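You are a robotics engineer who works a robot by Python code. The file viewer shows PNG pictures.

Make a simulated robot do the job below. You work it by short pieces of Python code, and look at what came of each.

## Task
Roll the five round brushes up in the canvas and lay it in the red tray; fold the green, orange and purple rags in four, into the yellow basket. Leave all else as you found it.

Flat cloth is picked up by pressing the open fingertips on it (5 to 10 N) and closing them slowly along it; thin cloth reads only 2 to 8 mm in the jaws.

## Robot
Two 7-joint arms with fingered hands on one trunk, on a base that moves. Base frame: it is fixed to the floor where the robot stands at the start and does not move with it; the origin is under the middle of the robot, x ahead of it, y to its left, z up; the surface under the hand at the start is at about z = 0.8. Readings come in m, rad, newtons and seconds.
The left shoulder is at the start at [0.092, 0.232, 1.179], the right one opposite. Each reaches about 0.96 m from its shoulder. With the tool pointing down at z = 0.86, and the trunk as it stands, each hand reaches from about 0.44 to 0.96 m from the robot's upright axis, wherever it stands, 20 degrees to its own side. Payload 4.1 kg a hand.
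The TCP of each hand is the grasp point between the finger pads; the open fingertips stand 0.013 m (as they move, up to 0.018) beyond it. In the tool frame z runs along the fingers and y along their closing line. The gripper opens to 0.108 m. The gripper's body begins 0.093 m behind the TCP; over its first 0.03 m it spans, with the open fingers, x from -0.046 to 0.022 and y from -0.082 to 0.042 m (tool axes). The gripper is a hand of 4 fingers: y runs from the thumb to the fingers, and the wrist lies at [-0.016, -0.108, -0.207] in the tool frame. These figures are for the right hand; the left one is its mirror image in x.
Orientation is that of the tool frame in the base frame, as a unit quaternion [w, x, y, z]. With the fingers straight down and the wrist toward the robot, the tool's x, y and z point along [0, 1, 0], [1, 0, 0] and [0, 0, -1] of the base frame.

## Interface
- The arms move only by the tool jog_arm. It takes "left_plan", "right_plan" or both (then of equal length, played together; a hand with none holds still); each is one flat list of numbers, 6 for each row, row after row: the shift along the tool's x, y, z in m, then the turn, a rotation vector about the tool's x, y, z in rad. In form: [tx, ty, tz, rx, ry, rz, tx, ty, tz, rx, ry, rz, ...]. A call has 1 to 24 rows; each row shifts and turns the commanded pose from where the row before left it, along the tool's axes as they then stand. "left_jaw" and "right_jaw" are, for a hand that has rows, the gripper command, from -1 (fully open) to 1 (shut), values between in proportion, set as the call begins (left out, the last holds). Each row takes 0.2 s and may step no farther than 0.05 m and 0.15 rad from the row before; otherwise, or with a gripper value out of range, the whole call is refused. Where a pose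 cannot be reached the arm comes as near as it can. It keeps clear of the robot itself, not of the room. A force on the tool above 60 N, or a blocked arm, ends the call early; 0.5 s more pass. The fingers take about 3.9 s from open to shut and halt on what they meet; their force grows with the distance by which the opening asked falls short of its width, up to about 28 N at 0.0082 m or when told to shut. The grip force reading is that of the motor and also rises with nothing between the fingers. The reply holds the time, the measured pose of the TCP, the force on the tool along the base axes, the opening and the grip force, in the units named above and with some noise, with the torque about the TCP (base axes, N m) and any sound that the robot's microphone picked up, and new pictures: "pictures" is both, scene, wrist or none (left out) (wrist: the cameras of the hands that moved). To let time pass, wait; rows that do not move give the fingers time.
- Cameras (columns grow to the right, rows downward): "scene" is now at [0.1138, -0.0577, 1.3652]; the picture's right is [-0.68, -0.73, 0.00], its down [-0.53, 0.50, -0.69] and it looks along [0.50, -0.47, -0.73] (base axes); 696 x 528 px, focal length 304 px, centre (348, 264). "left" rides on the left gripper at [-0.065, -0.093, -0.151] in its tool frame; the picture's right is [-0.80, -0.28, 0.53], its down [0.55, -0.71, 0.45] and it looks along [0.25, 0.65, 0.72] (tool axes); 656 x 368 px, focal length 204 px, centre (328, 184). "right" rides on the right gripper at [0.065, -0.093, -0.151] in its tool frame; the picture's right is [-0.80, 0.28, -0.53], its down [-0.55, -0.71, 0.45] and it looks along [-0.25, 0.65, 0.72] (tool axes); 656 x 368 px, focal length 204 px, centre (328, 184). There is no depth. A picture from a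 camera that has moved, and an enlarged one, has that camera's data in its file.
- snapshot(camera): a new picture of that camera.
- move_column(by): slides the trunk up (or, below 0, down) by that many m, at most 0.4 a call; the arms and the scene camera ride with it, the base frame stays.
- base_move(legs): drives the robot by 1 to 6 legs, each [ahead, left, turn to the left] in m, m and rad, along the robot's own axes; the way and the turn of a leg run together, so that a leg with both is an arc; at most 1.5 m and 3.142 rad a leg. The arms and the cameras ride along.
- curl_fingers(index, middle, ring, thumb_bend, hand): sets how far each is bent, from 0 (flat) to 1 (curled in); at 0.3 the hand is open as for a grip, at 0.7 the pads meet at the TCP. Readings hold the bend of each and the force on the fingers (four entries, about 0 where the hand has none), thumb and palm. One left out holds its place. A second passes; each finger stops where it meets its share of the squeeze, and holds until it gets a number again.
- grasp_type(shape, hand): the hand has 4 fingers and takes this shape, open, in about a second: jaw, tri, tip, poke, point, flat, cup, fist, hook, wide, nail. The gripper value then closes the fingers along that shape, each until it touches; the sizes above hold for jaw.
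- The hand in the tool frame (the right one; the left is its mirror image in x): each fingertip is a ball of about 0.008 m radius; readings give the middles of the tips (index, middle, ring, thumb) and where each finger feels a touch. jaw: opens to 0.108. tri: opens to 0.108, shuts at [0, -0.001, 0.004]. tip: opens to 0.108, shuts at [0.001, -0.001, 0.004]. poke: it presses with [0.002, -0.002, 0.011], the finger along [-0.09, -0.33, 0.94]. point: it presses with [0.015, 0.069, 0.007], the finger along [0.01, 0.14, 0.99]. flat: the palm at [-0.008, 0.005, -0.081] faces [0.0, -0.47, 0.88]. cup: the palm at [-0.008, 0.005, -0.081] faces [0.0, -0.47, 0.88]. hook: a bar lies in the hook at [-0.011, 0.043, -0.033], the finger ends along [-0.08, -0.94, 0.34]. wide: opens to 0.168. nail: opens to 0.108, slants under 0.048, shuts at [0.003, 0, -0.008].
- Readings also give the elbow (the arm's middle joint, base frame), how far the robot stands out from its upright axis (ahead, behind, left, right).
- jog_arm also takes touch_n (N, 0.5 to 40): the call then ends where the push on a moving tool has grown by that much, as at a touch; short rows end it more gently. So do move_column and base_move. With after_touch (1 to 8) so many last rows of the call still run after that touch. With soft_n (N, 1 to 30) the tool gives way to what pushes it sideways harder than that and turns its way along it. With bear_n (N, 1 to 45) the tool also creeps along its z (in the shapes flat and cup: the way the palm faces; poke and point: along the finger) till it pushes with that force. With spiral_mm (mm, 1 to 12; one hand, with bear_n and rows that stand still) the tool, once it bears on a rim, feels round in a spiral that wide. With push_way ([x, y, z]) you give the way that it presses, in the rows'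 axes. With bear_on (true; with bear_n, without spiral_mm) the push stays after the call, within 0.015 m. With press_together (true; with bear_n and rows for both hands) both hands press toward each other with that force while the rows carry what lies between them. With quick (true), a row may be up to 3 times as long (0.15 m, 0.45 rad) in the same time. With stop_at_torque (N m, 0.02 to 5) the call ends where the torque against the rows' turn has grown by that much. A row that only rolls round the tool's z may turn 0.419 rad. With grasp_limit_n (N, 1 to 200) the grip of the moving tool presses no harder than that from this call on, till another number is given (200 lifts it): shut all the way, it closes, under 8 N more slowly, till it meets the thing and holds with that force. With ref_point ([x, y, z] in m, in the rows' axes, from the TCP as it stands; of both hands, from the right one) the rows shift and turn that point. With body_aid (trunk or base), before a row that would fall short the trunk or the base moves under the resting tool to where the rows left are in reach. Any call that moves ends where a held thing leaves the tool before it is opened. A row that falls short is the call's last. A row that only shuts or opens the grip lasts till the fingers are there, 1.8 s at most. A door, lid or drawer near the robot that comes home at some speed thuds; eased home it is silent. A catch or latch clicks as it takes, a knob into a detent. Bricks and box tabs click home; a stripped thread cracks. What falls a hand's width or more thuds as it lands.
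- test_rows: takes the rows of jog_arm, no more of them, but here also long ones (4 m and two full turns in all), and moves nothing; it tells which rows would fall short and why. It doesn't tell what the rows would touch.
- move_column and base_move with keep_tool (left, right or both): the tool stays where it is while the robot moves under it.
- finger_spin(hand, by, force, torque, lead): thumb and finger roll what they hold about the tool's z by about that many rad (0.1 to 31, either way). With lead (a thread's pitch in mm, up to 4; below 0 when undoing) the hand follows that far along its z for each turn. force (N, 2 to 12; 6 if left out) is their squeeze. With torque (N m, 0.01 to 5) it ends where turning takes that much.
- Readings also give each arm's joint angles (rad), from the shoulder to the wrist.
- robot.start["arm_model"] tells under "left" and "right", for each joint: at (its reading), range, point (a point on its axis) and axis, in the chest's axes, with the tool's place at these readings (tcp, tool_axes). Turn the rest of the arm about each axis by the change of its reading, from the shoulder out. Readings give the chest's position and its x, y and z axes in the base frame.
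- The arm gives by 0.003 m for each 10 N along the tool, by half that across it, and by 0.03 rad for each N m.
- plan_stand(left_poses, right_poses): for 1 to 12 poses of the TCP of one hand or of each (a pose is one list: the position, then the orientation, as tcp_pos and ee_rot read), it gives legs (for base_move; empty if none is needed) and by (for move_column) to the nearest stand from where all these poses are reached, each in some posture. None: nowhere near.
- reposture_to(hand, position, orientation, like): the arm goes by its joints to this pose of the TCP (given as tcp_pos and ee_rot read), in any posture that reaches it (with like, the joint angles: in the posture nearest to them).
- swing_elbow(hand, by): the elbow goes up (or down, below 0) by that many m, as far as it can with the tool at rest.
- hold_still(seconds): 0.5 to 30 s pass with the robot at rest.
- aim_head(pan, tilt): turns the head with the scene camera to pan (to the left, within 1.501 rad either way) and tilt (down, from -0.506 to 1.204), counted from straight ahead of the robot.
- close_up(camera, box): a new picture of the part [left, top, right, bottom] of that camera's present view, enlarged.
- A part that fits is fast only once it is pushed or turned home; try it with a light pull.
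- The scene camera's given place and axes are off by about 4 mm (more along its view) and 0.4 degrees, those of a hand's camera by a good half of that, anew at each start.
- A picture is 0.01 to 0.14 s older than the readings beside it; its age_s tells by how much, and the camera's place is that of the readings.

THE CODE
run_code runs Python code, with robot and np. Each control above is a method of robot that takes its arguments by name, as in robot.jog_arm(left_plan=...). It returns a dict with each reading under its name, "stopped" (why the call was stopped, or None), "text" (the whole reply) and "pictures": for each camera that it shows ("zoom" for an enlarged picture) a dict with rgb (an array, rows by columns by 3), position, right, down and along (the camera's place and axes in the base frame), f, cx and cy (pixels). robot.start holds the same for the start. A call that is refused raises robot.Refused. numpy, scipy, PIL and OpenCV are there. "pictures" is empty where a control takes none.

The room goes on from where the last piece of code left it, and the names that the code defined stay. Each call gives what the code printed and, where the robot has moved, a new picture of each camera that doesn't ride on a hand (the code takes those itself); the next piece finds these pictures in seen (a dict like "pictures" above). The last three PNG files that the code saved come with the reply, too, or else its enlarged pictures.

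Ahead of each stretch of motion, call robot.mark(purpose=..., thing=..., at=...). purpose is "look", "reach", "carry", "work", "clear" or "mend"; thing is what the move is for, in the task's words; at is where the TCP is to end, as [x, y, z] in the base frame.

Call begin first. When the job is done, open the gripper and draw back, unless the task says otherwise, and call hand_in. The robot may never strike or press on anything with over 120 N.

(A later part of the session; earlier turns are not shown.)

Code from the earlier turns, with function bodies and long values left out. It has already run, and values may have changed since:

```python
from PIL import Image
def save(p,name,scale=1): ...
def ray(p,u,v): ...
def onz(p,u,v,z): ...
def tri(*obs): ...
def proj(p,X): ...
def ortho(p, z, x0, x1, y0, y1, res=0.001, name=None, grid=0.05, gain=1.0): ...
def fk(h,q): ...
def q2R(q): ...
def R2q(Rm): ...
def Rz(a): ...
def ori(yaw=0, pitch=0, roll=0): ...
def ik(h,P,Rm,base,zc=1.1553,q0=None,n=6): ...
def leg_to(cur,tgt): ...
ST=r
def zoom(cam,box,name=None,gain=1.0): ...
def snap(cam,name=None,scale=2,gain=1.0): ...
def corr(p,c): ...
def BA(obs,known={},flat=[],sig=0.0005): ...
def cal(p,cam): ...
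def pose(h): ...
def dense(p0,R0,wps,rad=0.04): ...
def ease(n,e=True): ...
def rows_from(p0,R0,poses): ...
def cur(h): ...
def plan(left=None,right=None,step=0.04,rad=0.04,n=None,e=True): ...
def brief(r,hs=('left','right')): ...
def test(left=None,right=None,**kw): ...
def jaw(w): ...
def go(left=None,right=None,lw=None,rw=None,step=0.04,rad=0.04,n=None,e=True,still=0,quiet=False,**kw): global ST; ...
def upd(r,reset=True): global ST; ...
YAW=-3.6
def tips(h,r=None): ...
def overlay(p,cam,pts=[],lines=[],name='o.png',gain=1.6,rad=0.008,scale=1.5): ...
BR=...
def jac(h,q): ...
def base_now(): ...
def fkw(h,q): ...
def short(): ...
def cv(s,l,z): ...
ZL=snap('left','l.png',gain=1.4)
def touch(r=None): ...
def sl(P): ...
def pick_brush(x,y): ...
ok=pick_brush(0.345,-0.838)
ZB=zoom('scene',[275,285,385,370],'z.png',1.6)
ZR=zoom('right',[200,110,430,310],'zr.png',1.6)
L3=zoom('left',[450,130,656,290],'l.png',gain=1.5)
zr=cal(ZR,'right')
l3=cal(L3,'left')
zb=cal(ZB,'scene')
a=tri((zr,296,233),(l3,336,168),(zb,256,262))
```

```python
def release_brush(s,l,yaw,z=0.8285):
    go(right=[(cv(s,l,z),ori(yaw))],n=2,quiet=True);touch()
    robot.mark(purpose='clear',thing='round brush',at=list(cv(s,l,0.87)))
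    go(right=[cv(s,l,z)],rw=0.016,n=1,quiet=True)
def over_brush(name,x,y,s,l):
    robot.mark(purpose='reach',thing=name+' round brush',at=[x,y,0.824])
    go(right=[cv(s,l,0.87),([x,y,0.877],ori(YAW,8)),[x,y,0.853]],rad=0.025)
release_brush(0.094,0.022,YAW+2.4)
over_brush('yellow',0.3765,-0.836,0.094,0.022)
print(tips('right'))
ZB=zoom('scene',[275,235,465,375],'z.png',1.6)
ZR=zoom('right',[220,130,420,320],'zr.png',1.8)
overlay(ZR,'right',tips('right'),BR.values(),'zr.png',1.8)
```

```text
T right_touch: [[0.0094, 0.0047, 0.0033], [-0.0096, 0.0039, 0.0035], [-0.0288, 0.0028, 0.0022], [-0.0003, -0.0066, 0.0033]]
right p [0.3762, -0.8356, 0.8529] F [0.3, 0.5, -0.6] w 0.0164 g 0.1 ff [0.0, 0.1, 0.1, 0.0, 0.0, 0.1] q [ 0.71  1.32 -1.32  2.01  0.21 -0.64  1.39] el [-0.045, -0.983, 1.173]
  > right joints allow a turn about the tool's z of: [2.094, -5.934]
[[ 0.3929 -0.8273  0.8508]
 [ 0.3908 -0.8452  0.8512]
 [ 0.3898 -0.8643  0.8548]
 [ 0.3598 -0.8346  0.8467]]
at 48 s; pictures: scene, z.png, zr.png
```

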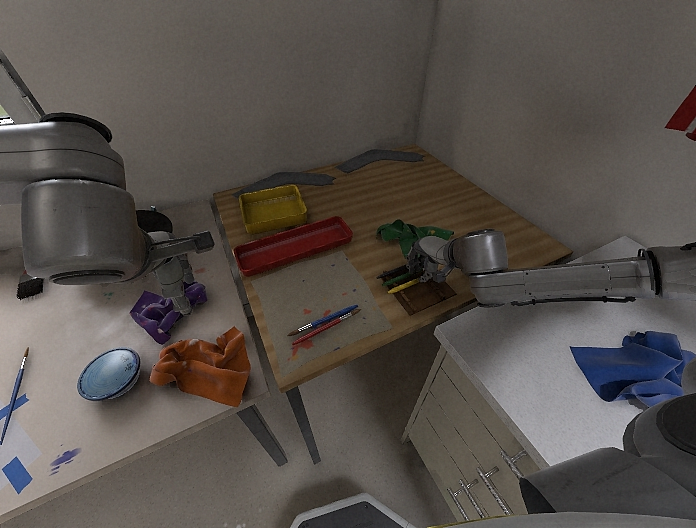

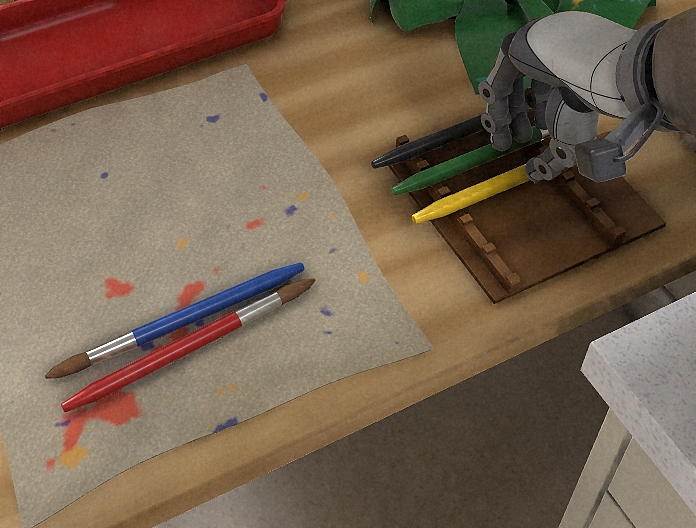

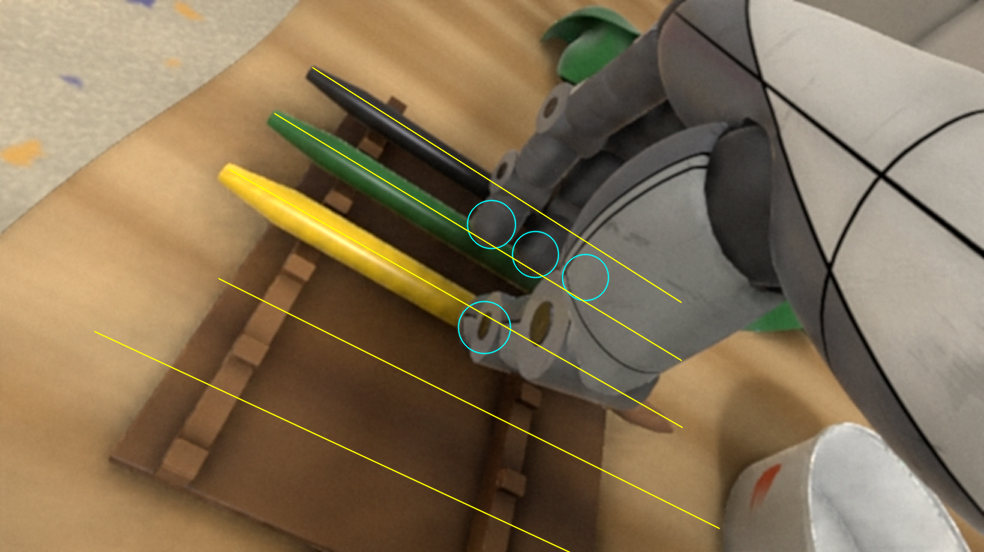

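```python
zb=cal(ZB,'scene');print([sl(onz(zb,u,v,0.81)) for u,v in [(45,376),(304,267),(63,407),(315,280)]],onz(zb,567,175,0.828))
ok=pick_brush(0.3753,-0.833);print(ok)
if ok:
    robot.mark(purpose='carry',thing='yellow round brush',at=list(cv(0.11,0.011,0.83)))
    go(right=[[0.3753,-0.833,0.875],(cv(0.11,0.011,0.875),ori(YAW+1)),cv(0.11,0.011,0.836)],rad=0.025);touch()
    ZR=zoom('right',[200,110,430,310],'zr.png',1.6)
    L3=zoom('left',[450,130,656,290],'l.png',gain=1.5)
```

```text
[(0.0895, 0.0973), (0.0916, -0.0922), (0.0632, 0.0942), (0.0785, -0.0939)] [ 0.3572 -0.8672  0.828 ]
right p [0.3752, -0.8324, 0.8247] F [-0.7, -1.3, 2.5] w 0.0165 g 0.0 ff [0.0, 1.3, 0.1, 0.0, 0.0, 0.0] q [ 0.65  1.27 -1.31  1.96  0.15 -0.63  1.41] el [-0.044, -0.977, 1.15]
  > right joints allow a turn about the tool's z of: [2.094, -5.76]
  T right_touch: [-, [-0.0089, 0.0293, 0.0028], -, -]
[[ 0.3919 -0.8241  0.8226]
 [ 0.3898 -0.842   0.823 ]
 [ 0.3888 -0.8611  0.8266]
 [ 0.3588 -0.8314  0.8185]]
right p [0.3752, -0.8326, 0.8243] F [0.5, -1.0, 3.2] w 0.009 g 10.0 ff [4.7, 4.9, 2.1, 0.0, 8.8, 0.0] q [ 0.65  1.27 -1.31  1.95  0.14 -0.63  1.4 ] el [-0.044, -0.977, 1.149]
  > right joints allow a turn about the tool's z of: [2.094, -5.76]
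  T right_touch: [[0.0102, 0.0061, 0.0042], [-0.0097, 0.0048, 0.0038], [-0.0264, 0.0036, 0.0015], [-0.0008, -0.0059, 0.003]]
False
at 51 s; pictures: scene
```

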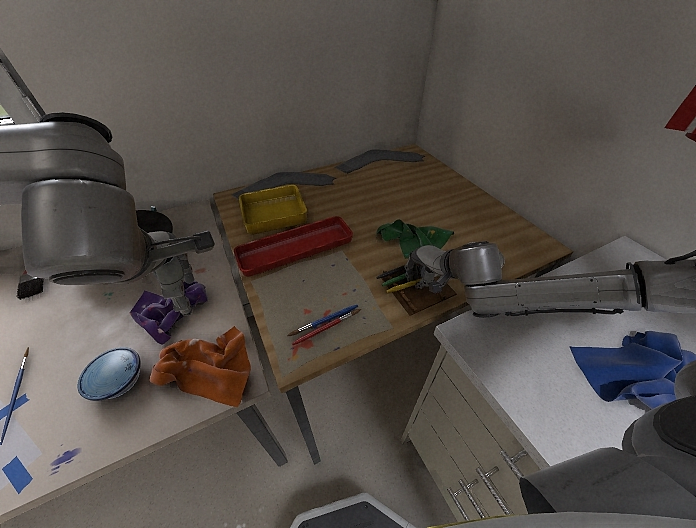

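```python
def carry_brush(name,x,y,s,l,yaw):
    robot.mark(purpose='carry',thing=name+' round brush',at=list(cv(s,l,0.83)))
    go(right=[[x,y,0.875],(cv(s,l,0.875),ori(yaw)),cv(s,l,0.834)],rad=0.025);touch()
    global ZR,L3
    ZR=zoom('right',[200,110,430,310],'zr.png',1.6)
    L3=zoom('left',[450,130,656,290],'l.png',gain=1.5)
carry_brush('yellow',0.3753,-0.833,0.107,0.011,YAW+1)
```

```text
right p [0.4152, -0.5636, 0.8343] F [0.8, 0.0, -1.1] w 0.0086 g 9.8 ff [5.1, 1.9, 1.6, 0.0, 8.7, 0.1] q [ 0.94  0.73 -1.46  2.05  0.33 -1.28  1.5 ] el [0.135, -0.868, 1.082]
  > right joints allow a turn about the tool's z of: [1.571, -1.396]
  T right_touch: [[0.0087, 0.0056, 0.0045], [-0.0106, 0.0038, 0.0045], [-0.0274, 0.002, 0.0024], [0.0003, -0.0075, 0.0028]]
at 54 s; pictures: scene, zr.png, l.png
```

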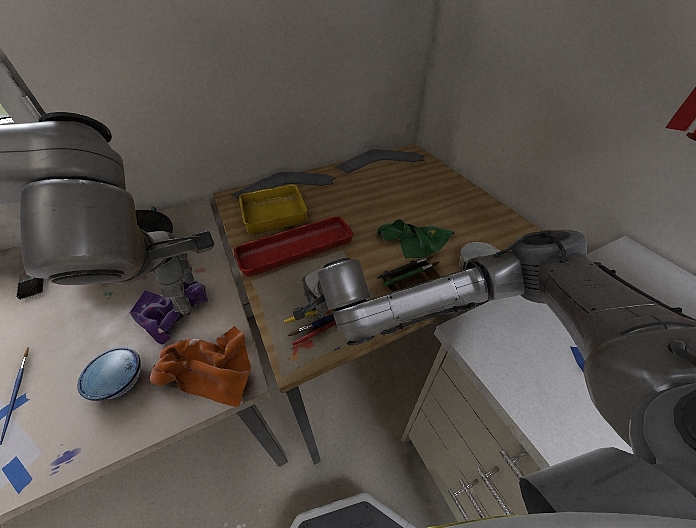

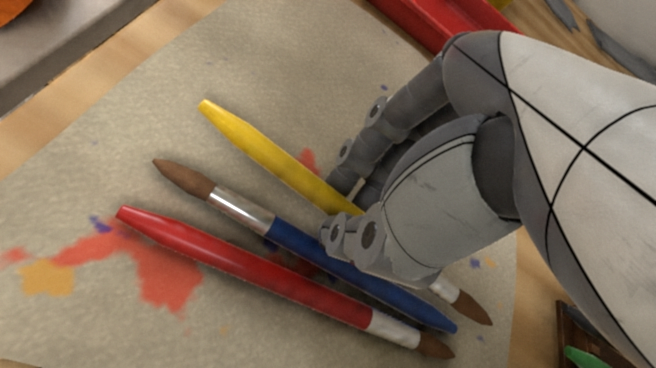

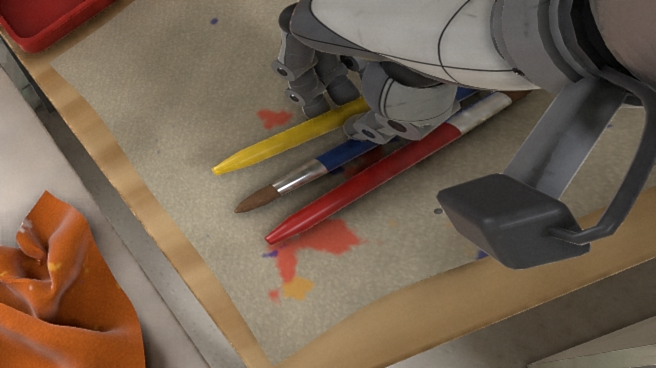

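```python
zr=cal(ZR,'right');l3=cal(L3,'left')
a=tri((zr,201,104),(l3,215,171));print(a,sl(a[0]));bb=sl(onz(zr,493,323,0.829));print(bb)
A=sl(a[0]);sk=np.degrees(np.arctan2(A[0]-bb[0],A[1]-bb[1]));print(sk)
release_brush(0.105,0.011,YAW+1+sk)
over_brush('green',0.404,-0.834,0.105,0.011)
print(tips('right'))
ZB=zoom('scene',[275,235,465,375],'z.png',1.6)
ZR=zoom('right',[220,130,420,320],'zr.png',1.8)
overlay(ZR,'right',tips('right'),BR.values(),'zr.png',1.8)
```

```text
(array([ 0.4252, -0.4804,  0.8372]), [0.0004, 0.0004]) (0.1114, 0.0948)
(0.0995, -0.0966)
3.5576973592564163
  T right_touch: [[0.0092, 0.0054, 0.0036], [-0.0085, 0.0044, 0.0041], [-0.0267, 0.0017, 0.0021], [-0.0002, -0.0068, 0.0028]]
right p [0.4035, -0.8348, 0.8529] F [-0.9, 0.9, -1.1] w 0.0169 g 0.1 ff [0.0, 0.0, 0.1, 0.0, 0.0, 0.1] q [ 0.75  1.26 -1.32  1.95  0.27 -0.65  1.35] el [-0.024, -0.977, 1.165]
  > right joints allow a turn about the tool's z of: [2.094, -5.934]
[[ 0.4205 -0.8279  0.8516]
 [ 0.4195 -0.846   0.8499]
 [ 0.418  -0.8631  0.8544]
 [ 0.3871 -0.8338  0.8476]]
at 59 s; pictures: scene, z.png, zr.png
```

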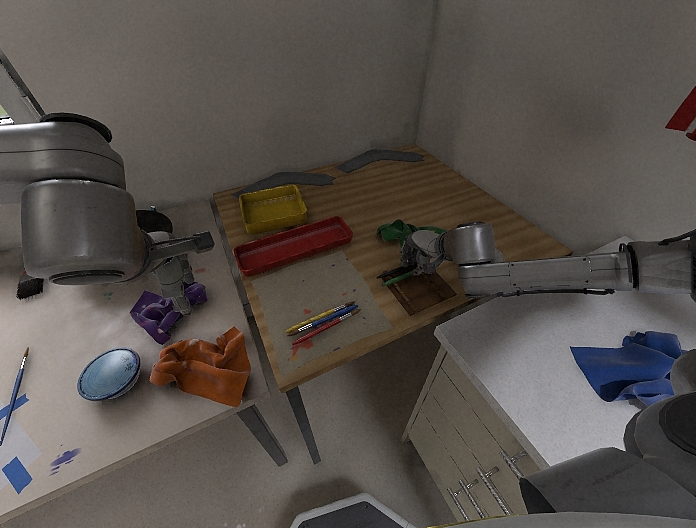

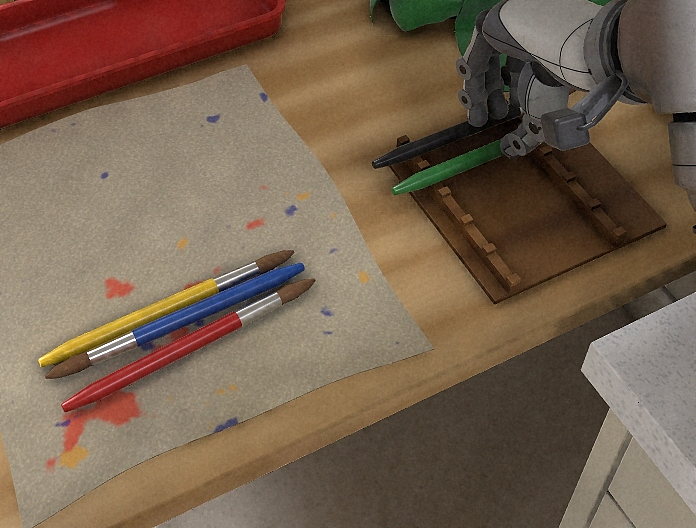

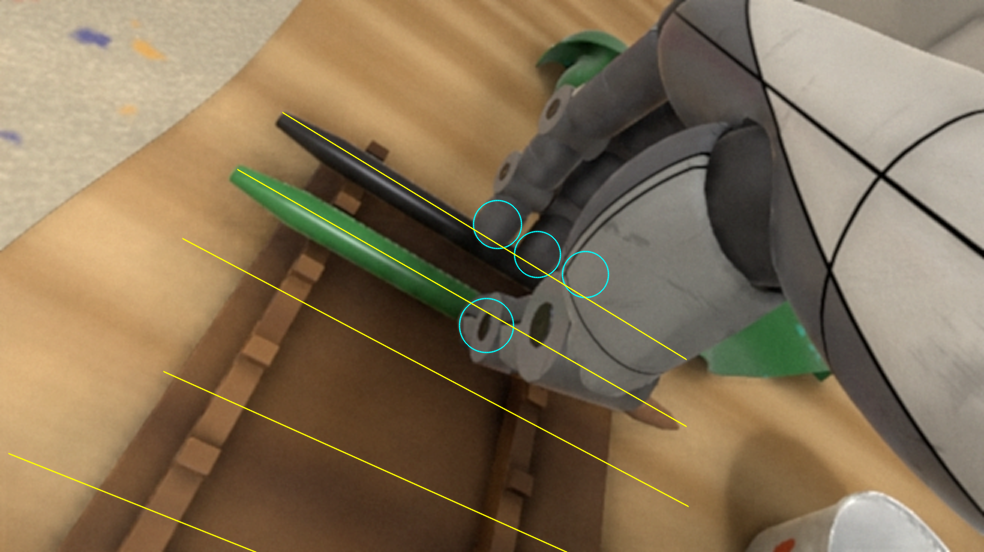

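```python
zb=cal(ZB,'scene');print([sl(onz(zb,u,v,0.81)) for u,v in [(39,363),(294,253)]])
pick_brush(0.4028,-0.834)
if ST['right_grip_width']>0.008 and ST['right_finger forces'][4]>6: carry_brush('green',0.4028,-0.834,0.118,0.011,YAW+4)
```

```text
[(0.1004, 0.0978), (0.1055, -0.0914)]
right p [0.4023, -0.8337, 0.8245] F [-0.7, -1.3, -1.2] w 0.0169 g 0.1 ff [0.0, 0.5, 0.0, 0.0, 0.1, 0.0] q [ 0.69  1.22 -1.31  1.89  0.21 -0.63  1.36] el [-0.024, -0.972, 1.142]
  > right joints allow a turn about the tool's z of: [2.269, -5.934]
  T right_touch: [-, [-0.0097, 0.0337, 0.002], -, -]
[[ 0.4193 -0.8268  0.8232]
 [ 0.4169 -0.8443  0.8228]
 [ 0.4168 -0.862   0.826 ]
 [ 0.3859 -0.8327  0.8192]]
right p [0.4032, -0.8337, 0.8239] F [0.3, -1.1, -0.8] w 0.0083 g 10.1 ff [4.6, 3.0, 2.9, 0.0, 8.7, 0.0] q [ 0.7   1.22 -1.31  1.89  0.21 -0.63  1.35] el [-0.023, -0.971, 1.142]
  > right joints allow a turn about the tool's z of: [2.269, -5.934]
  T right_touch: [[0.0086, 0.0055, 0.0033], [-0.0091, 0.0035, 0.0036], [-0.0273, 0.0042, 0.0026], [0.0004, -0.0067, 0.0024]]
right p [0.427, -0.5642, 0.8341] F [0.5, 0.5, -1.0] w 0.009 g 10.6 ff [5.3, 2.0, 1.7, 0.1, 8.9, 0.0] q [ 0.96  0.74 -1.47  2.02  0.36 -1.21  1.45] el [0.14, -0.869, 1.091]
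  > right joints allow a turn about the tool's z of: [1.745, -1.047]
  T right_touch: [[0.009, 0.0057, 0.0028], [-0.0094, 0.0039, 0.0036], [-0.0265, 0.003, 0.0008], [-0.0003, -0.007, 0.0014]]
at 66 s; pictures: scene, zr.png, l.png
```

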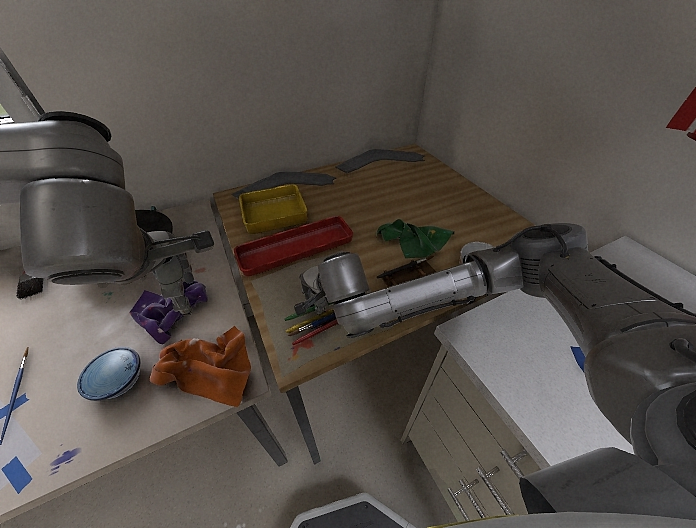

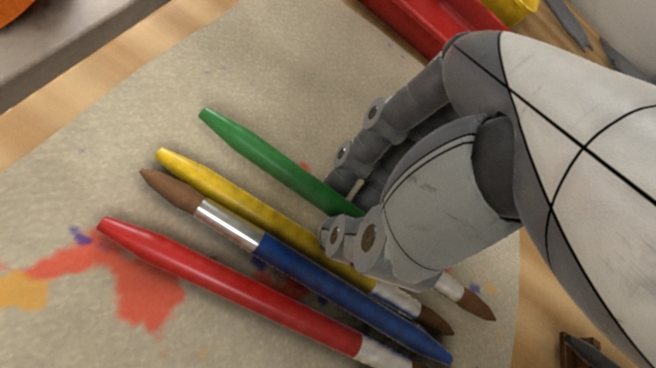

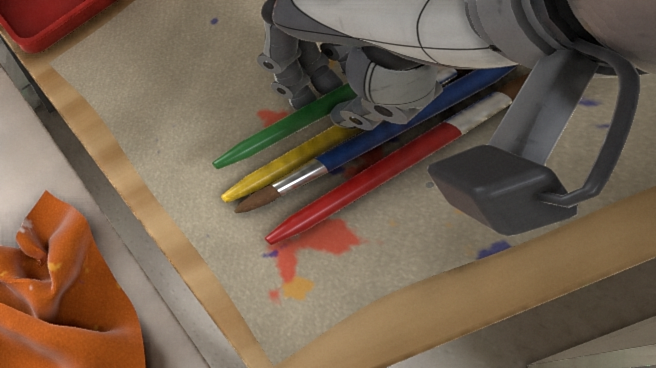

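```python
zr=cal(ZR,'right');l3=cal(L3,'left')
a=tri((zr,201,112),(l3,214,165));print(a,sl(a[0]));bb=sl(onz(zr,496,319,0.829));print(bb)
A=sl(a[0]);sk=np.degrees(np.arctan2(A[0]-bb[0],A[1]-bb[1]));print(sk)
release_brush(0.1175,0.011,YAW+4+sk+1)
robot.mark(purpose='reach',thing='black round brush',at=[0.433,-0.836,0.824])
go(right=[cv(0.1175,0.011,0.87),([0.4325,-0.836,0.877],ori(YAW,8)),[0.4325,-0.836,0.845]],rad=0.025)
ZB=zoom('scene',[275,235,465,375],'z.png',1.6)
pick_brush(0.4325,-0.836)
if ST['right_grip_width']>0.0075 and ST['right_finger forces'][4]>6: carry_brush('black',0.4325,-0.836,0.131,0.011,YAW+4)
```

```text
(array([ 0.429 , -0.4828,  0.8373]), [0.0005, 0.0005]) (0.1154, 0.0927)
(0.12, -0.0984)
-1.3789099909139448
  T right_touch: [[0.0083, 0.0051, 0.0038], [-0.0091, 0.0039, 0.0031], [-0.0266, 0.0028, 0.001], [0.0003, -0.0064, 0.0009]]
right p [0.4325, -0.8367, 0.8447] F [0.6, 0.3, -0.8] w 0.018 g 0.0 ff [0.0, 0.0, 0.0, 0.0, 0.1, 0.0] q [ 0.79  1.2  -1.34  1.86  0.31 -0.64  1.31] el [-0.0, -0.969, 1.155]
  > right joints allow a turn about the tool's z of: [2.269, -5.934]
right p [0.4327, -0.8364, 0.8243] F [1.7, -0.1, 0.3] w 0.018 g 0.1 ff [0.0, 0.0, 0.0, 0.0, 0.0, 0.1] q [ 0.75  1.17 -1.32  1.81  0.27 -0.62  1.31] el [0.0, -0.965, 1.139]
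  > right joints allow a turn about the tool's z of: [2.269, -5.934]
[[ 0.4487 -0.8282  0.8225]
 [ 0.4485 -0.8461  0.8229]
 [ 0.4463 -0.864   0.8264]
 [ 0.4158 -0.8351  0.8186]]
right p [0.4332, -0.8363, 0.8231] F [0.9, -0.4, 0.0] w 0.0072 g 9.6 ff [5.3, 2.6, 1.7, 0.0, 9.1, 0.1] q [ 0.75  1.16 -1.32  1.81  0.27 -0.62  1.31] el [0.001, -0.964, 1.138]
  > right joints allow a turn about the tool's z of: [2.269, -5.934]
  T right_touch: [[0.0091, 0.0051, 0.0017], [-0.01, 0.0021, 0.0021], [-0.0271, 0.0015, 0.0009], [0.0004, -0.0087, 0.0019]]
at 74 s; pictures: scene, z.png
```

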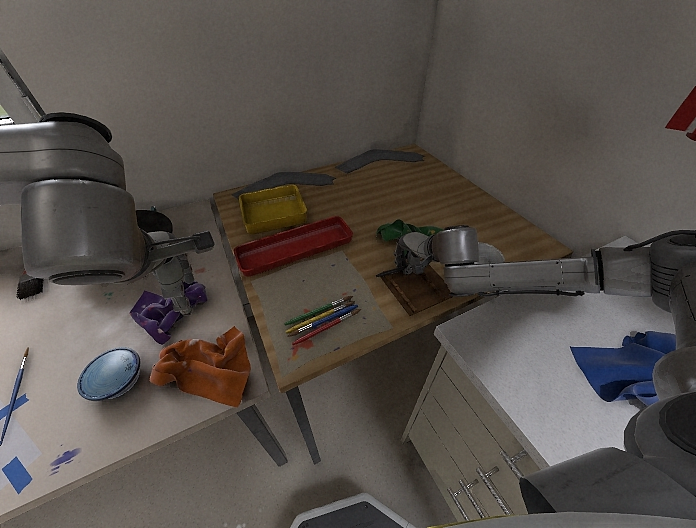

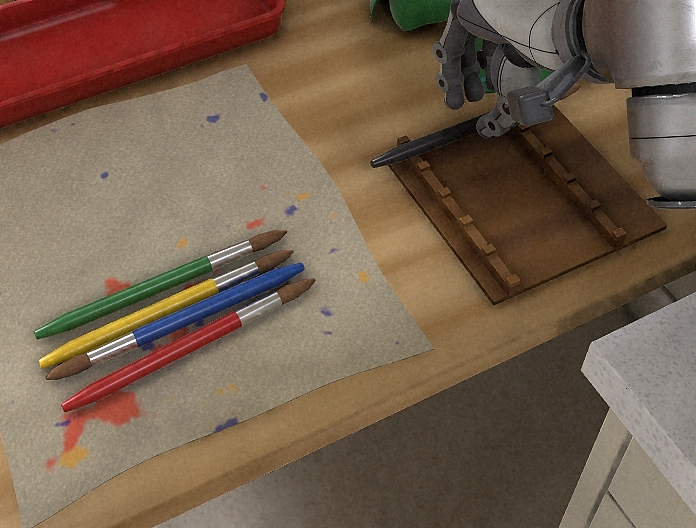

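```python
zb=cal(ZB,'scene');print([sl(onz(zb,u,v,0.81)) for u,v in [(35,333),(287,232)]])
carry_brush('black',0.4325,-0.836,0.139,0.011,YAW+3)
```

```text
[(0.1234, 0.0929), (0.1243, -0.0954)]
right p [0.4478, -0.5659, 0.8344] F [-0.3, 1.3, -1.1] w 0.0075 g 9.8 ff [5.0, 1.9, 1.4, 0.1, 8.3, 0.1] q [ 0.99  0.72 -1.47  1.96  0.38 -1.18  1.45] el [0.15, -0.862, 1.096]
  > right joints allow a turn about the tool's z of: [1.745, -1.047]
  T right_touch: [[0.0093, 0.0044, 0.0018], [-0.0094, 0.0026, 0.0016], [-0.0268, 0.0017, 0.0011], [-0.0001, -0.007, 0.0011]]
at 77 s; pictures: scene, zr.png, l.png
```

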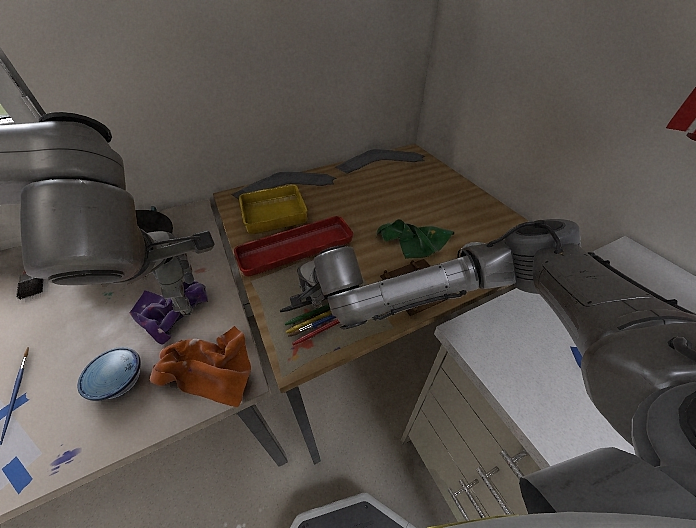

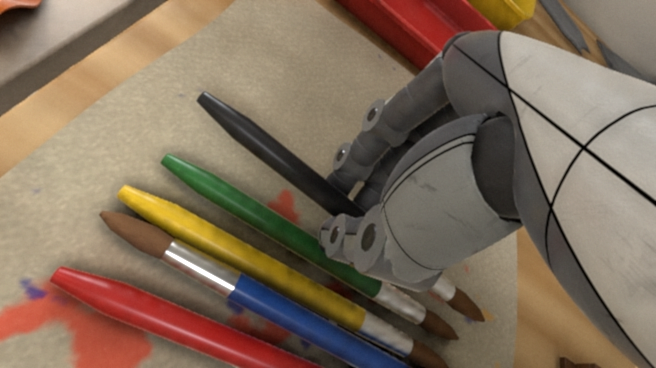

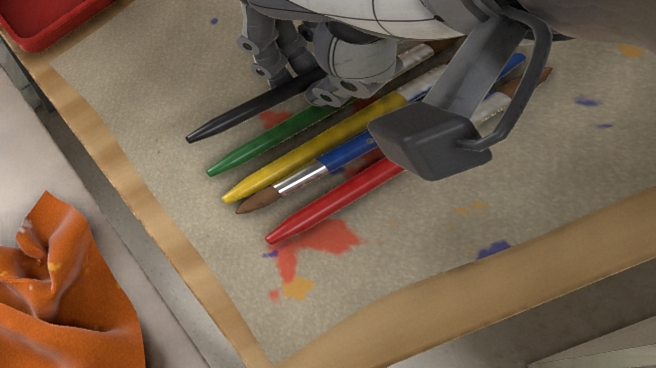

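```python
zr=cal(ZR,'right');l3=cal(L3,'left')
a=tri((zr,200,97),(l3,187,139));print(a,sl(a[0]));bb=sl(onz(zr,485,320,0.829));print(bb)
A=sl(a[0]);sk=np.degrees(np.arctan2(A[0]-bb[0],A[1]-bb[1]));print(sk)
release_brush(0.1385,0.011,YAW+3+sk)
TO=10
wr=[cv(0.1385,0.011,0.86),(cv(0.03,-0.082,0.86),ori(YAW+TO)),cv(0.0285,-0.082,0.813)]
wl=[(cv(0.03,0.12,0.93),ori(YAW-TO)),cv(0.03,0.082,0.86),cv(0.0285,0.082,0.813)]
test(left=wl,right=wr)
```

```text
(array([ 0.4524, -0.4813,  0.8451]), [0.0006, 0.0006]) (0.1387, 0.0956)
(0.1348, -0.0906)
1.199897272695804
  T right_touch: [[0.0096, 0.0037, 0.0021], [-0.0101, 0.0025, 0.0018], [-0.0267, 0.0022, 0.001], [-0.0001, -0.0069, 0.001]]
9 every row is in reach
left fingertips at the last pose, as now bent (base frame): [[0.371, -0.504, 0.809], [0.376, -0.487, 0.809], [0.38, -0.471, 0.813], [0.31, -0.478, 0.81]]
right fingertips at the last pose, as now bent (base frame): [[0.345, -0.641, 0.809], [0.348, -0.66, 0.809], [0.349, -0.677, 0.812], [0.315, -0.653, 0.81]]
at 79 s; pictures: scene
```

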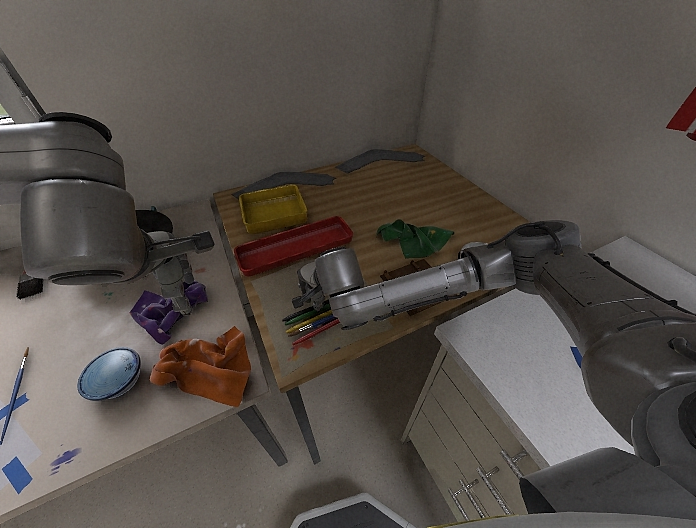

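```python
robot.mark(purpose='reach',thing='near edge of the canvas',at=list(cv(0.0285,-0.082,0.815)))
wr=[cv(0.1385,0.011,0.86),(cv(0.03,-0.082,0.865),ori(YAW+TO)),cv(0.0285,-0.082,0.832)]
wl=[(cv(0.03,0.13,0.93),ori(YAW-TO)),cv(0.03,0.082,0.87),cv(0.0285,0.082,0.832)]
go(left=wl,right=wr,lw=0.025,rw=0.025,n=10,rad=0.025)
def look3(boxs=[250,240,420,400],boxr=[130,90,430,330],boxl=[226,90,526,330],gain=1.6):
    global ZB,ZR,ZL,zb,zr,zl
    ZB=zoom('scene',boxs,'zs.png',gain);ZR=zoom('right',boxr,'zr.png',gain);ZL=zoom('left',boxl,'zl.png',gain)
    zb,zr,zl=cal(ZB,'scene'),cal(ZR,'right'),cal(ZL,'left')
look3()
for h in ['left','right']: print([sl(t)+(round(t[2],4),) for t in tips(h)])
```

```text
left p [0.3407, -0.4887, 0.8318] F [-0.1, 0.5, -0.1] w 0.0255 g 0.0 ff [0.0, 0.0, 0.1, 0.0, 0.1, 0.0] q [ 1.34  0.48 -1.62  1.98 -2.51  1.51 -1.18] el [0.404, -0.193, 1.179]
right p [0.3321, -0.6512, 0.8319] F [-0.8, 0.8, -1.6] w 0.0248 g 0.0 ff [0.0, 0.0, 0.0, 0.0, 0.0, 0.0] q [ 0.82  1.07 -1.49  2.25  0.22 -1.02  1.38] el [0.034, -0.9481, 1.123]
  > left joints allow a turn about the tool's z of: [2.793, -5.585]
  > right joints allow a turn about the tool's z of: [0.873, -1.222]
[(0.0462, 0.0695, np.float64(0.8274)), (0.0488, 0.0874, np.float64(0.8278)), (0.0529, 0.1035, np.float64(0.8315)), (0.0073, 0.0857, np.float64(0.8292))]
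[(0.048, -0.0689, np.float64(0.8283)), (0.0511, -0.0883, np.float64(0.8277)), (0.0551, -0.1044, np.float64(0.8313)), (0.0086, -0.0853, np.float64(0.8293))]
at 83 s; pictures: scene, zs.png, zr.png, zl.png
```

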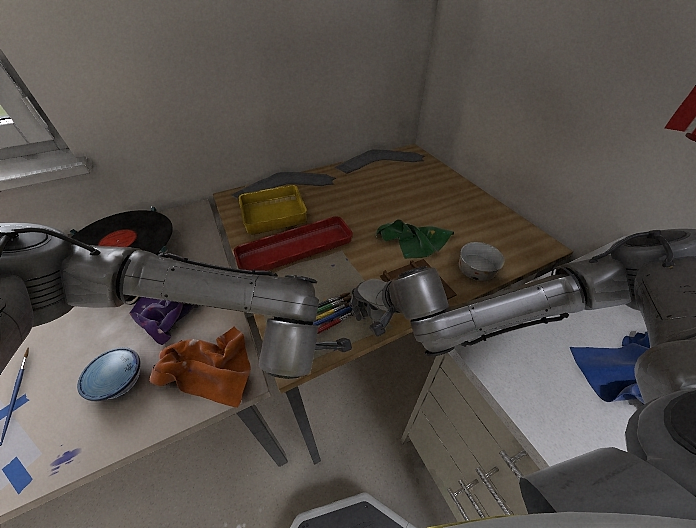

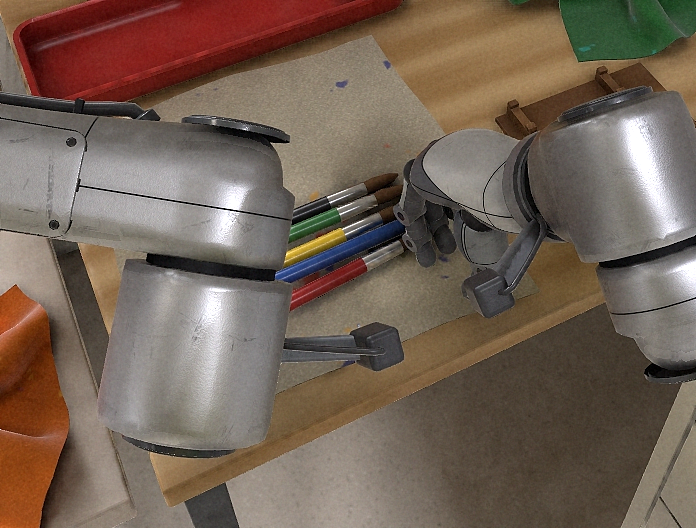

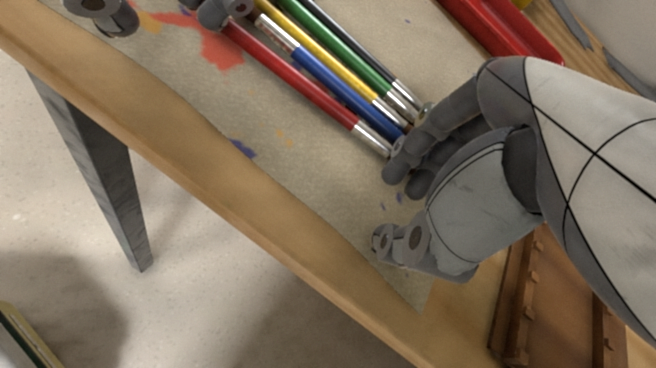

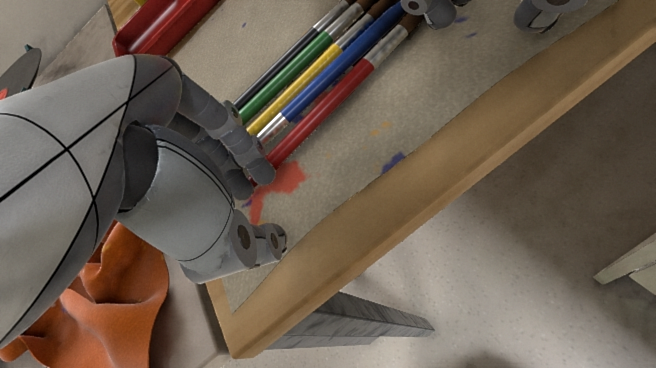

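```python
go(left=[cv(0.0325,0.082,0.817)],right=[cv(0.029,-0.082,0.817)],n=2,quiet=True)
go(left=[cv(0.0325,0.082,0.817)],right=[cv(0.029,-0.082,0.817)],n=5,bear_n=7);touch()
for h in ['left','right']: print([sl(t)+(round(t[2],4),) for t in tips(h)])
```

```text
left p [0.3442, -0.4892, 0.813] F [-0.5, 0.8, 6.9] w 0.0269 g 0.0 ff [0.1, 0.6, 0.0, 0.0, 2.2, 0.0] q [ 1.31  0.47 -1.64  1.94 -2.54  1.48 -1.19] el [0.401, -0.193, 1.168]
right p [0.3324, -0.6506, 0.8134] F [-1.0, 0.6, 6.8] w 0.0257 g 0.0 ff [0.1, 0.1, 0.1, 0.0, 0.4, 0.0] q [ 0.78  1.04 -1.49  2.2   0.19 -1.    1.37] el [0.032, -0.944, 1.11]
  > left joints allow a turn about the tool's z of: [2.793, -5.585]
  > right joints allow a turn about the tool's z of: [0.873, -1.222]
  T left_touch: [-, [0.0096, 0.0346, 0.0031], -, [-0.003, -0.0242, 0.013]]
  T right_touch: [-, -, -, [0.0026, -0.0242, 0.0128]]
[(0.0497, 0.0692, np.float64(0.8086)), (0.0523, 0.0871, np.float64(0.809)), (0.0565, 0.1033, np.float64(0.8127)), (0.0109, 0.0854, np.float64(0.8104))]
[(0.0482, -0.0682, np.float64(0.8099)), (0.0514, -0.0877, np.float64(0.8093)), (0.0554, -0.1037, np.float64(0.8129)), (0.0089, -0.0847, np.float64(0.8108))]
at 85 s; pictures: scene
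```

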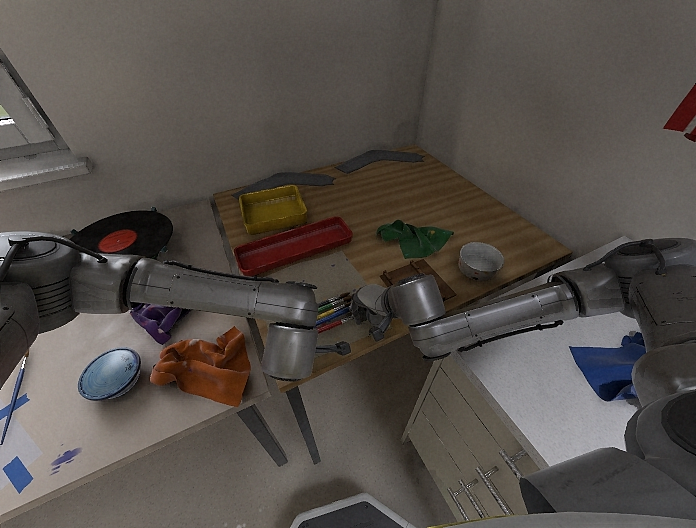

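```python
robot.mark(purpose='work',thing='pinch the near edge of the canvas',at=list(cv(0.04,-0.08,0.813)))
pl,Rl=pose('left');pr,Rr=pose('right')
go(left=[pl+Rl[:,1]*0.011],right=[pr+Rr[:,1]*0.011],lw=0,rw=0,n=5,e=False,still=4,bear_n=7,grasp_limit_n=25);touch()
look3(boxr=[200,130,400,310],boxl=[256,130,456,310])
```

```text
left p [0.3555, -0.4918, 0.813] F [-1.3, 2.6, 8.7] w 0.0036 g 25.2 ff [0.1, 0.0, 0.1, 0.0, 0.0, 0.0] q [ 1.32  0.48 -1.64  1.92 -2.54  1.45 -1.21] el [0.402, -0.191, 1.17]
right p [0.3433, -0.6495, 0.814] F [-1.5, 0.7, 5.6] w 0.0 g 24.9 ff [0.0, 0.1, 0.0, 0.0, 0.1, 0.1] q [ 0.8   1.03 -1.49  2.18  0.22 -0.99  1.36] el [0.039, -0.941, 1.109]
  > left joints allow a turn about the tool's z of: [2.793, -5.585]
  > right joints allow a turn about the tool's z of: [0.698, -1.222]
at 87 s; pictures: scene, zs.png, zr.png, zl.png
```

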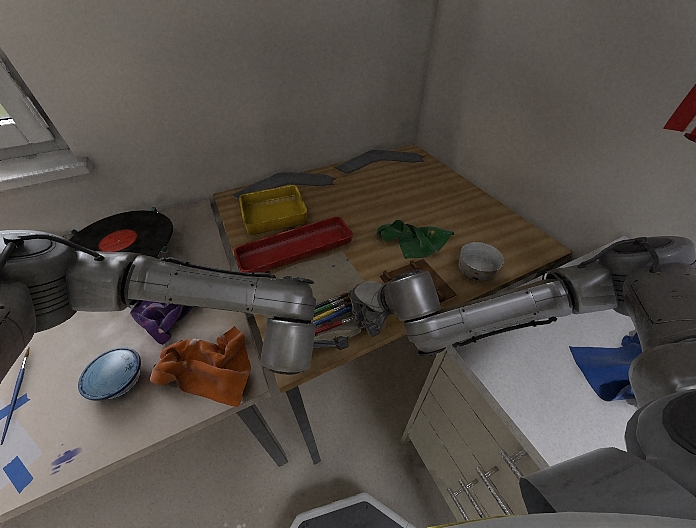

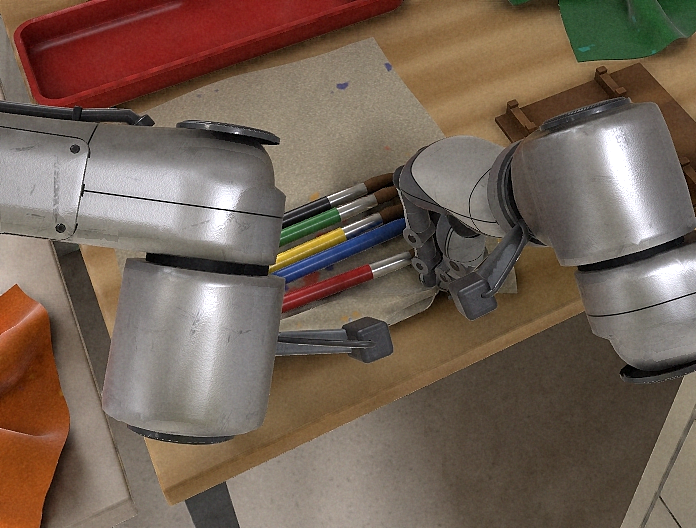

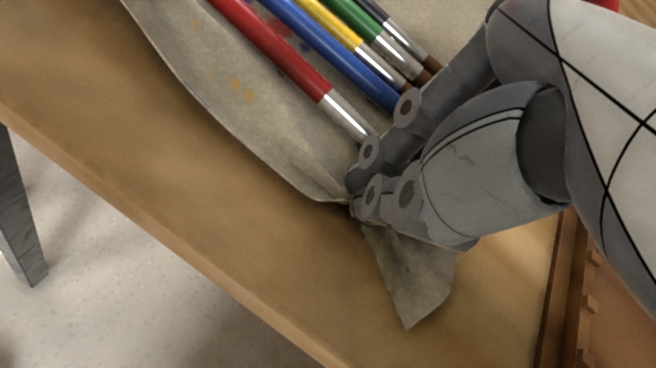

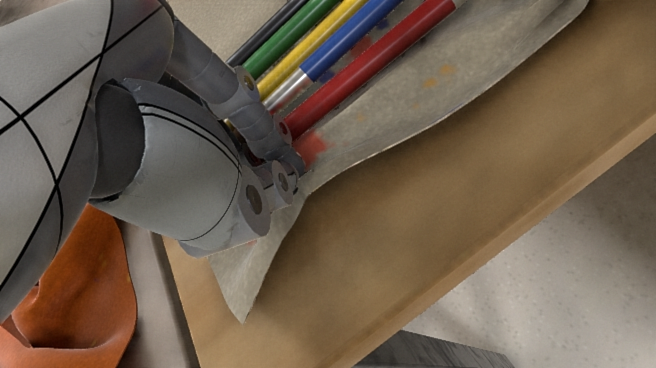

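```python
robot.mark(purpose='work',thing='lead the canvas edge over the brushes',at=list(cv(0.125,-0.08,0.836)))
def both(pts,ll=0.08,lr=-0.08,Rl=None,Rr=None):
    return dict(left=[(cv(s,ll,z),Rl) for s,z in pts],right=[(cv(s,lr,z),Rr) for s,z in pts])
print(sl(pose('left')[0]),sl(pose('right')[0]))
go(**both([(0.046,0.836),(0.075,0.842),(0.115,0.838)],0.08,-0.08),n=10,rad=0.012)
look3(boxr=[150,90,430,330],boxl=[226,90,506,330])
```

```text
(0.0426, 0.079) (0.0403, -0.0791)
left p [0.3673, -0.4919, 0.8335] F [-1.4, 0.1, -0.2] w 0.0 g 1.5 ff [0.0, 0.0, 0.1, 0.0, 0.0, 0.0] q [ 1.36  0.5  -1.62  1.93 -2.49  1.44 -1.23] el [0.406, -0.186, 1.189]
right p [0.3569, -0.6518, 0.8335] F [-1.5, 1.3, -1.3] w 0.0 g 25.1 ff [0.0, 0.0, 0.1, 0.1, 0.1, 0.0] q [ 0.84  1.04 -1.47  2.19  0.28 -1.    1.34] el [0.047, -0.942, 1.123]
STOPPED: stopped in row 4 (left hand): the held thing left the tool; the commanded pose is now the measured one
  > left joints allow a turn about the tool's z of: [2.793, -5.585]
  > right joints allow a turn about the tool's z of: [0.698, -1.222]
  > stopped in row 4 (left hand): the held thing left the tool; the commanded pose is now the measured one
at 89 s; pictures: scene, zs.png, zr.png, zl.png
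```

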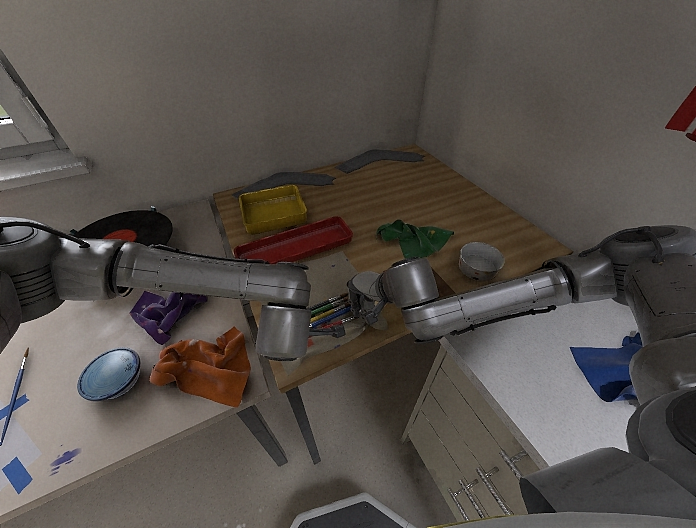

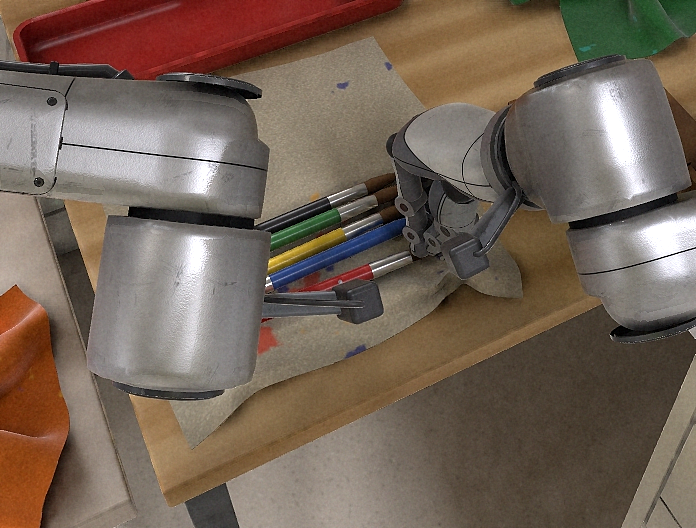

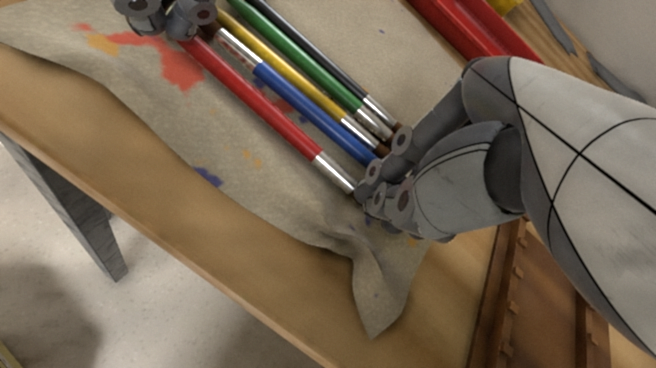

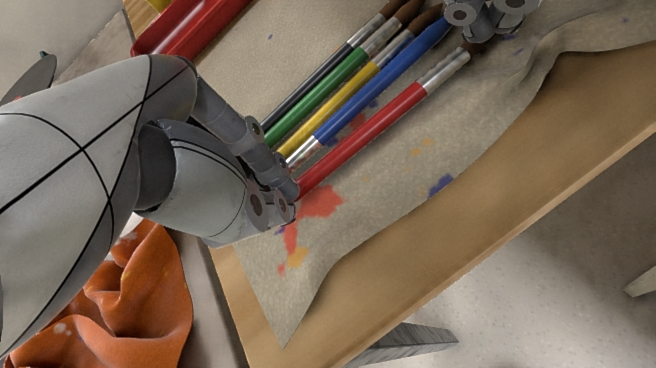

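```python
ZR=zoom('right',[250,170,370,330],'zr.png',1.8);ZL=zoom('left',[380,60,520,160],'zl.png',1.8)
zr,zl=cal(ZR,'right'),cal(ZL,'left')
L4=snap('left');R4=snap('right')
a=ortho(cal(L4,'left'),0.804,0.26,0.50,-0.76,-0.39,res=0.0004,grid=0.02,gain=1.5)
b_=ortho(cal(R4,'right'),0.804,0.26,0.50,-0.76,-0.39,res=0.0004,grid=0.02,gain=1.5)
Image.fromarray(np.vstack([a,b_])).save('o.png')
```

```text
at 92 s; pictures: zr.png, zl.png, o.png
```

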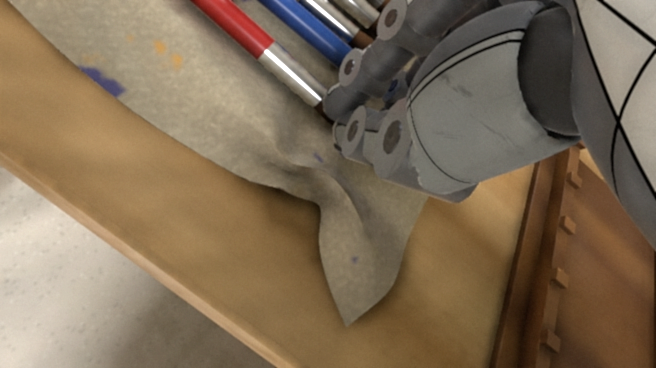

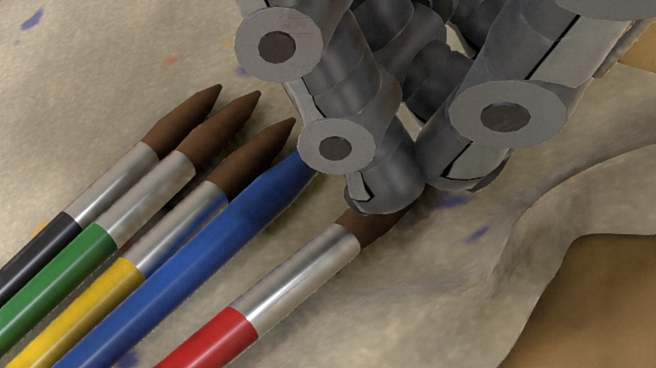

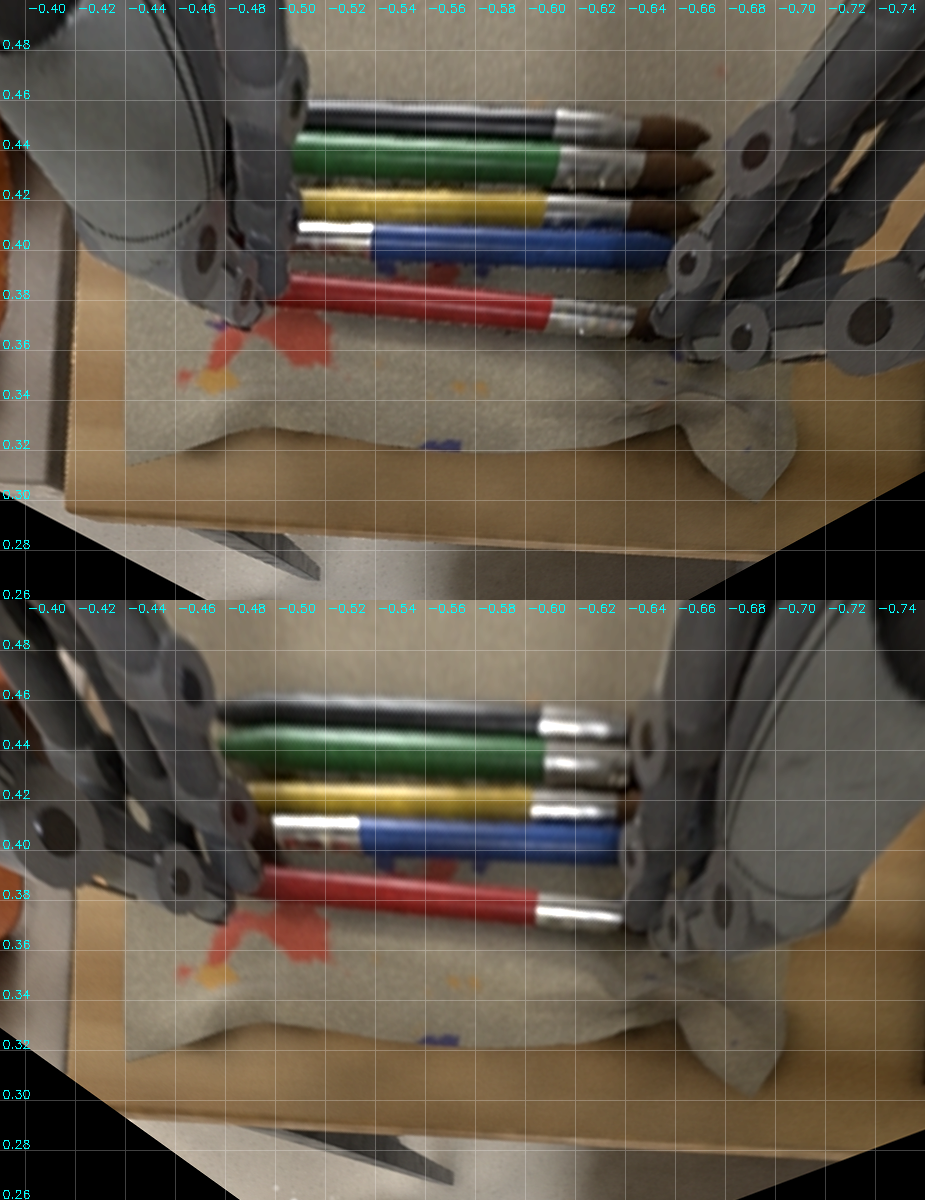

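```python
robot.mark(purpose='mend',thing='near edge of the canvas',at=list(cv(0.037,-0.08,0.814)))
go(**both([(0.016,0.842)],0.08,-0.08),lw=0.054,rw=0.054,n=6,still=4,quiet=True)
go(**both([(0.016,0.819),(0.037,0.8165)],0.08,-0.08),n=7,rad=0.004);touch()
for h in ['left','right']: print([sl(t)+(round(float(t[2]),4),) for t in tips(h)])
look3(boxr=[150,90,430,330],boxl=[226,90,506,330])
```

```text
left p [0.3501, -0.4906, 0.817] F [-0.8, -0.7, 0.6] w 0.0513 g 0.0 ff [0.0, 0.1, 0.1, 0.0, 0.0, 0.0] q [ 1.33  0.47 -1.65  1.93 -2.53  1.46 -1.19] el [0.403, -0.194, 1.175]
right p [0.3396, -0.6503, 0.8182] F [-1.2, 0.2, 3.1] w 0.0537 g 0.1 ff [0.1, 3.9, 0.1, 0.1, 0.1, 0.0] q [ 0.79  1.04 -1.48  2.2   0.21 -1.01  1.36] el [0.035, -0.943, 1.11]
  > left joints allow a turn about the tool's z of: [2.793, -5.585]
  > right joints allow a turn about the tool's z of: [0.698, -1.222]
  T right_touch: [-, [-0.007, 0.0387, 0.0089], -, -]
[(0.0704, 0.0652, 0.8117), (0.0735, 0.0832, 0.8128), (0.076, 0.1004, 0.8173), (0.0022, 0.0888, 0.8139)]
[(0.0685, -0.0654, 0.8139), (0.071, -0.0847, 0.8149), (0.0759, -0.1018, 0.8186), (0.0032, -0.0886, 0.815)]
at 96 s; pictures: scene, zs.png, zr.png, zl.png
```

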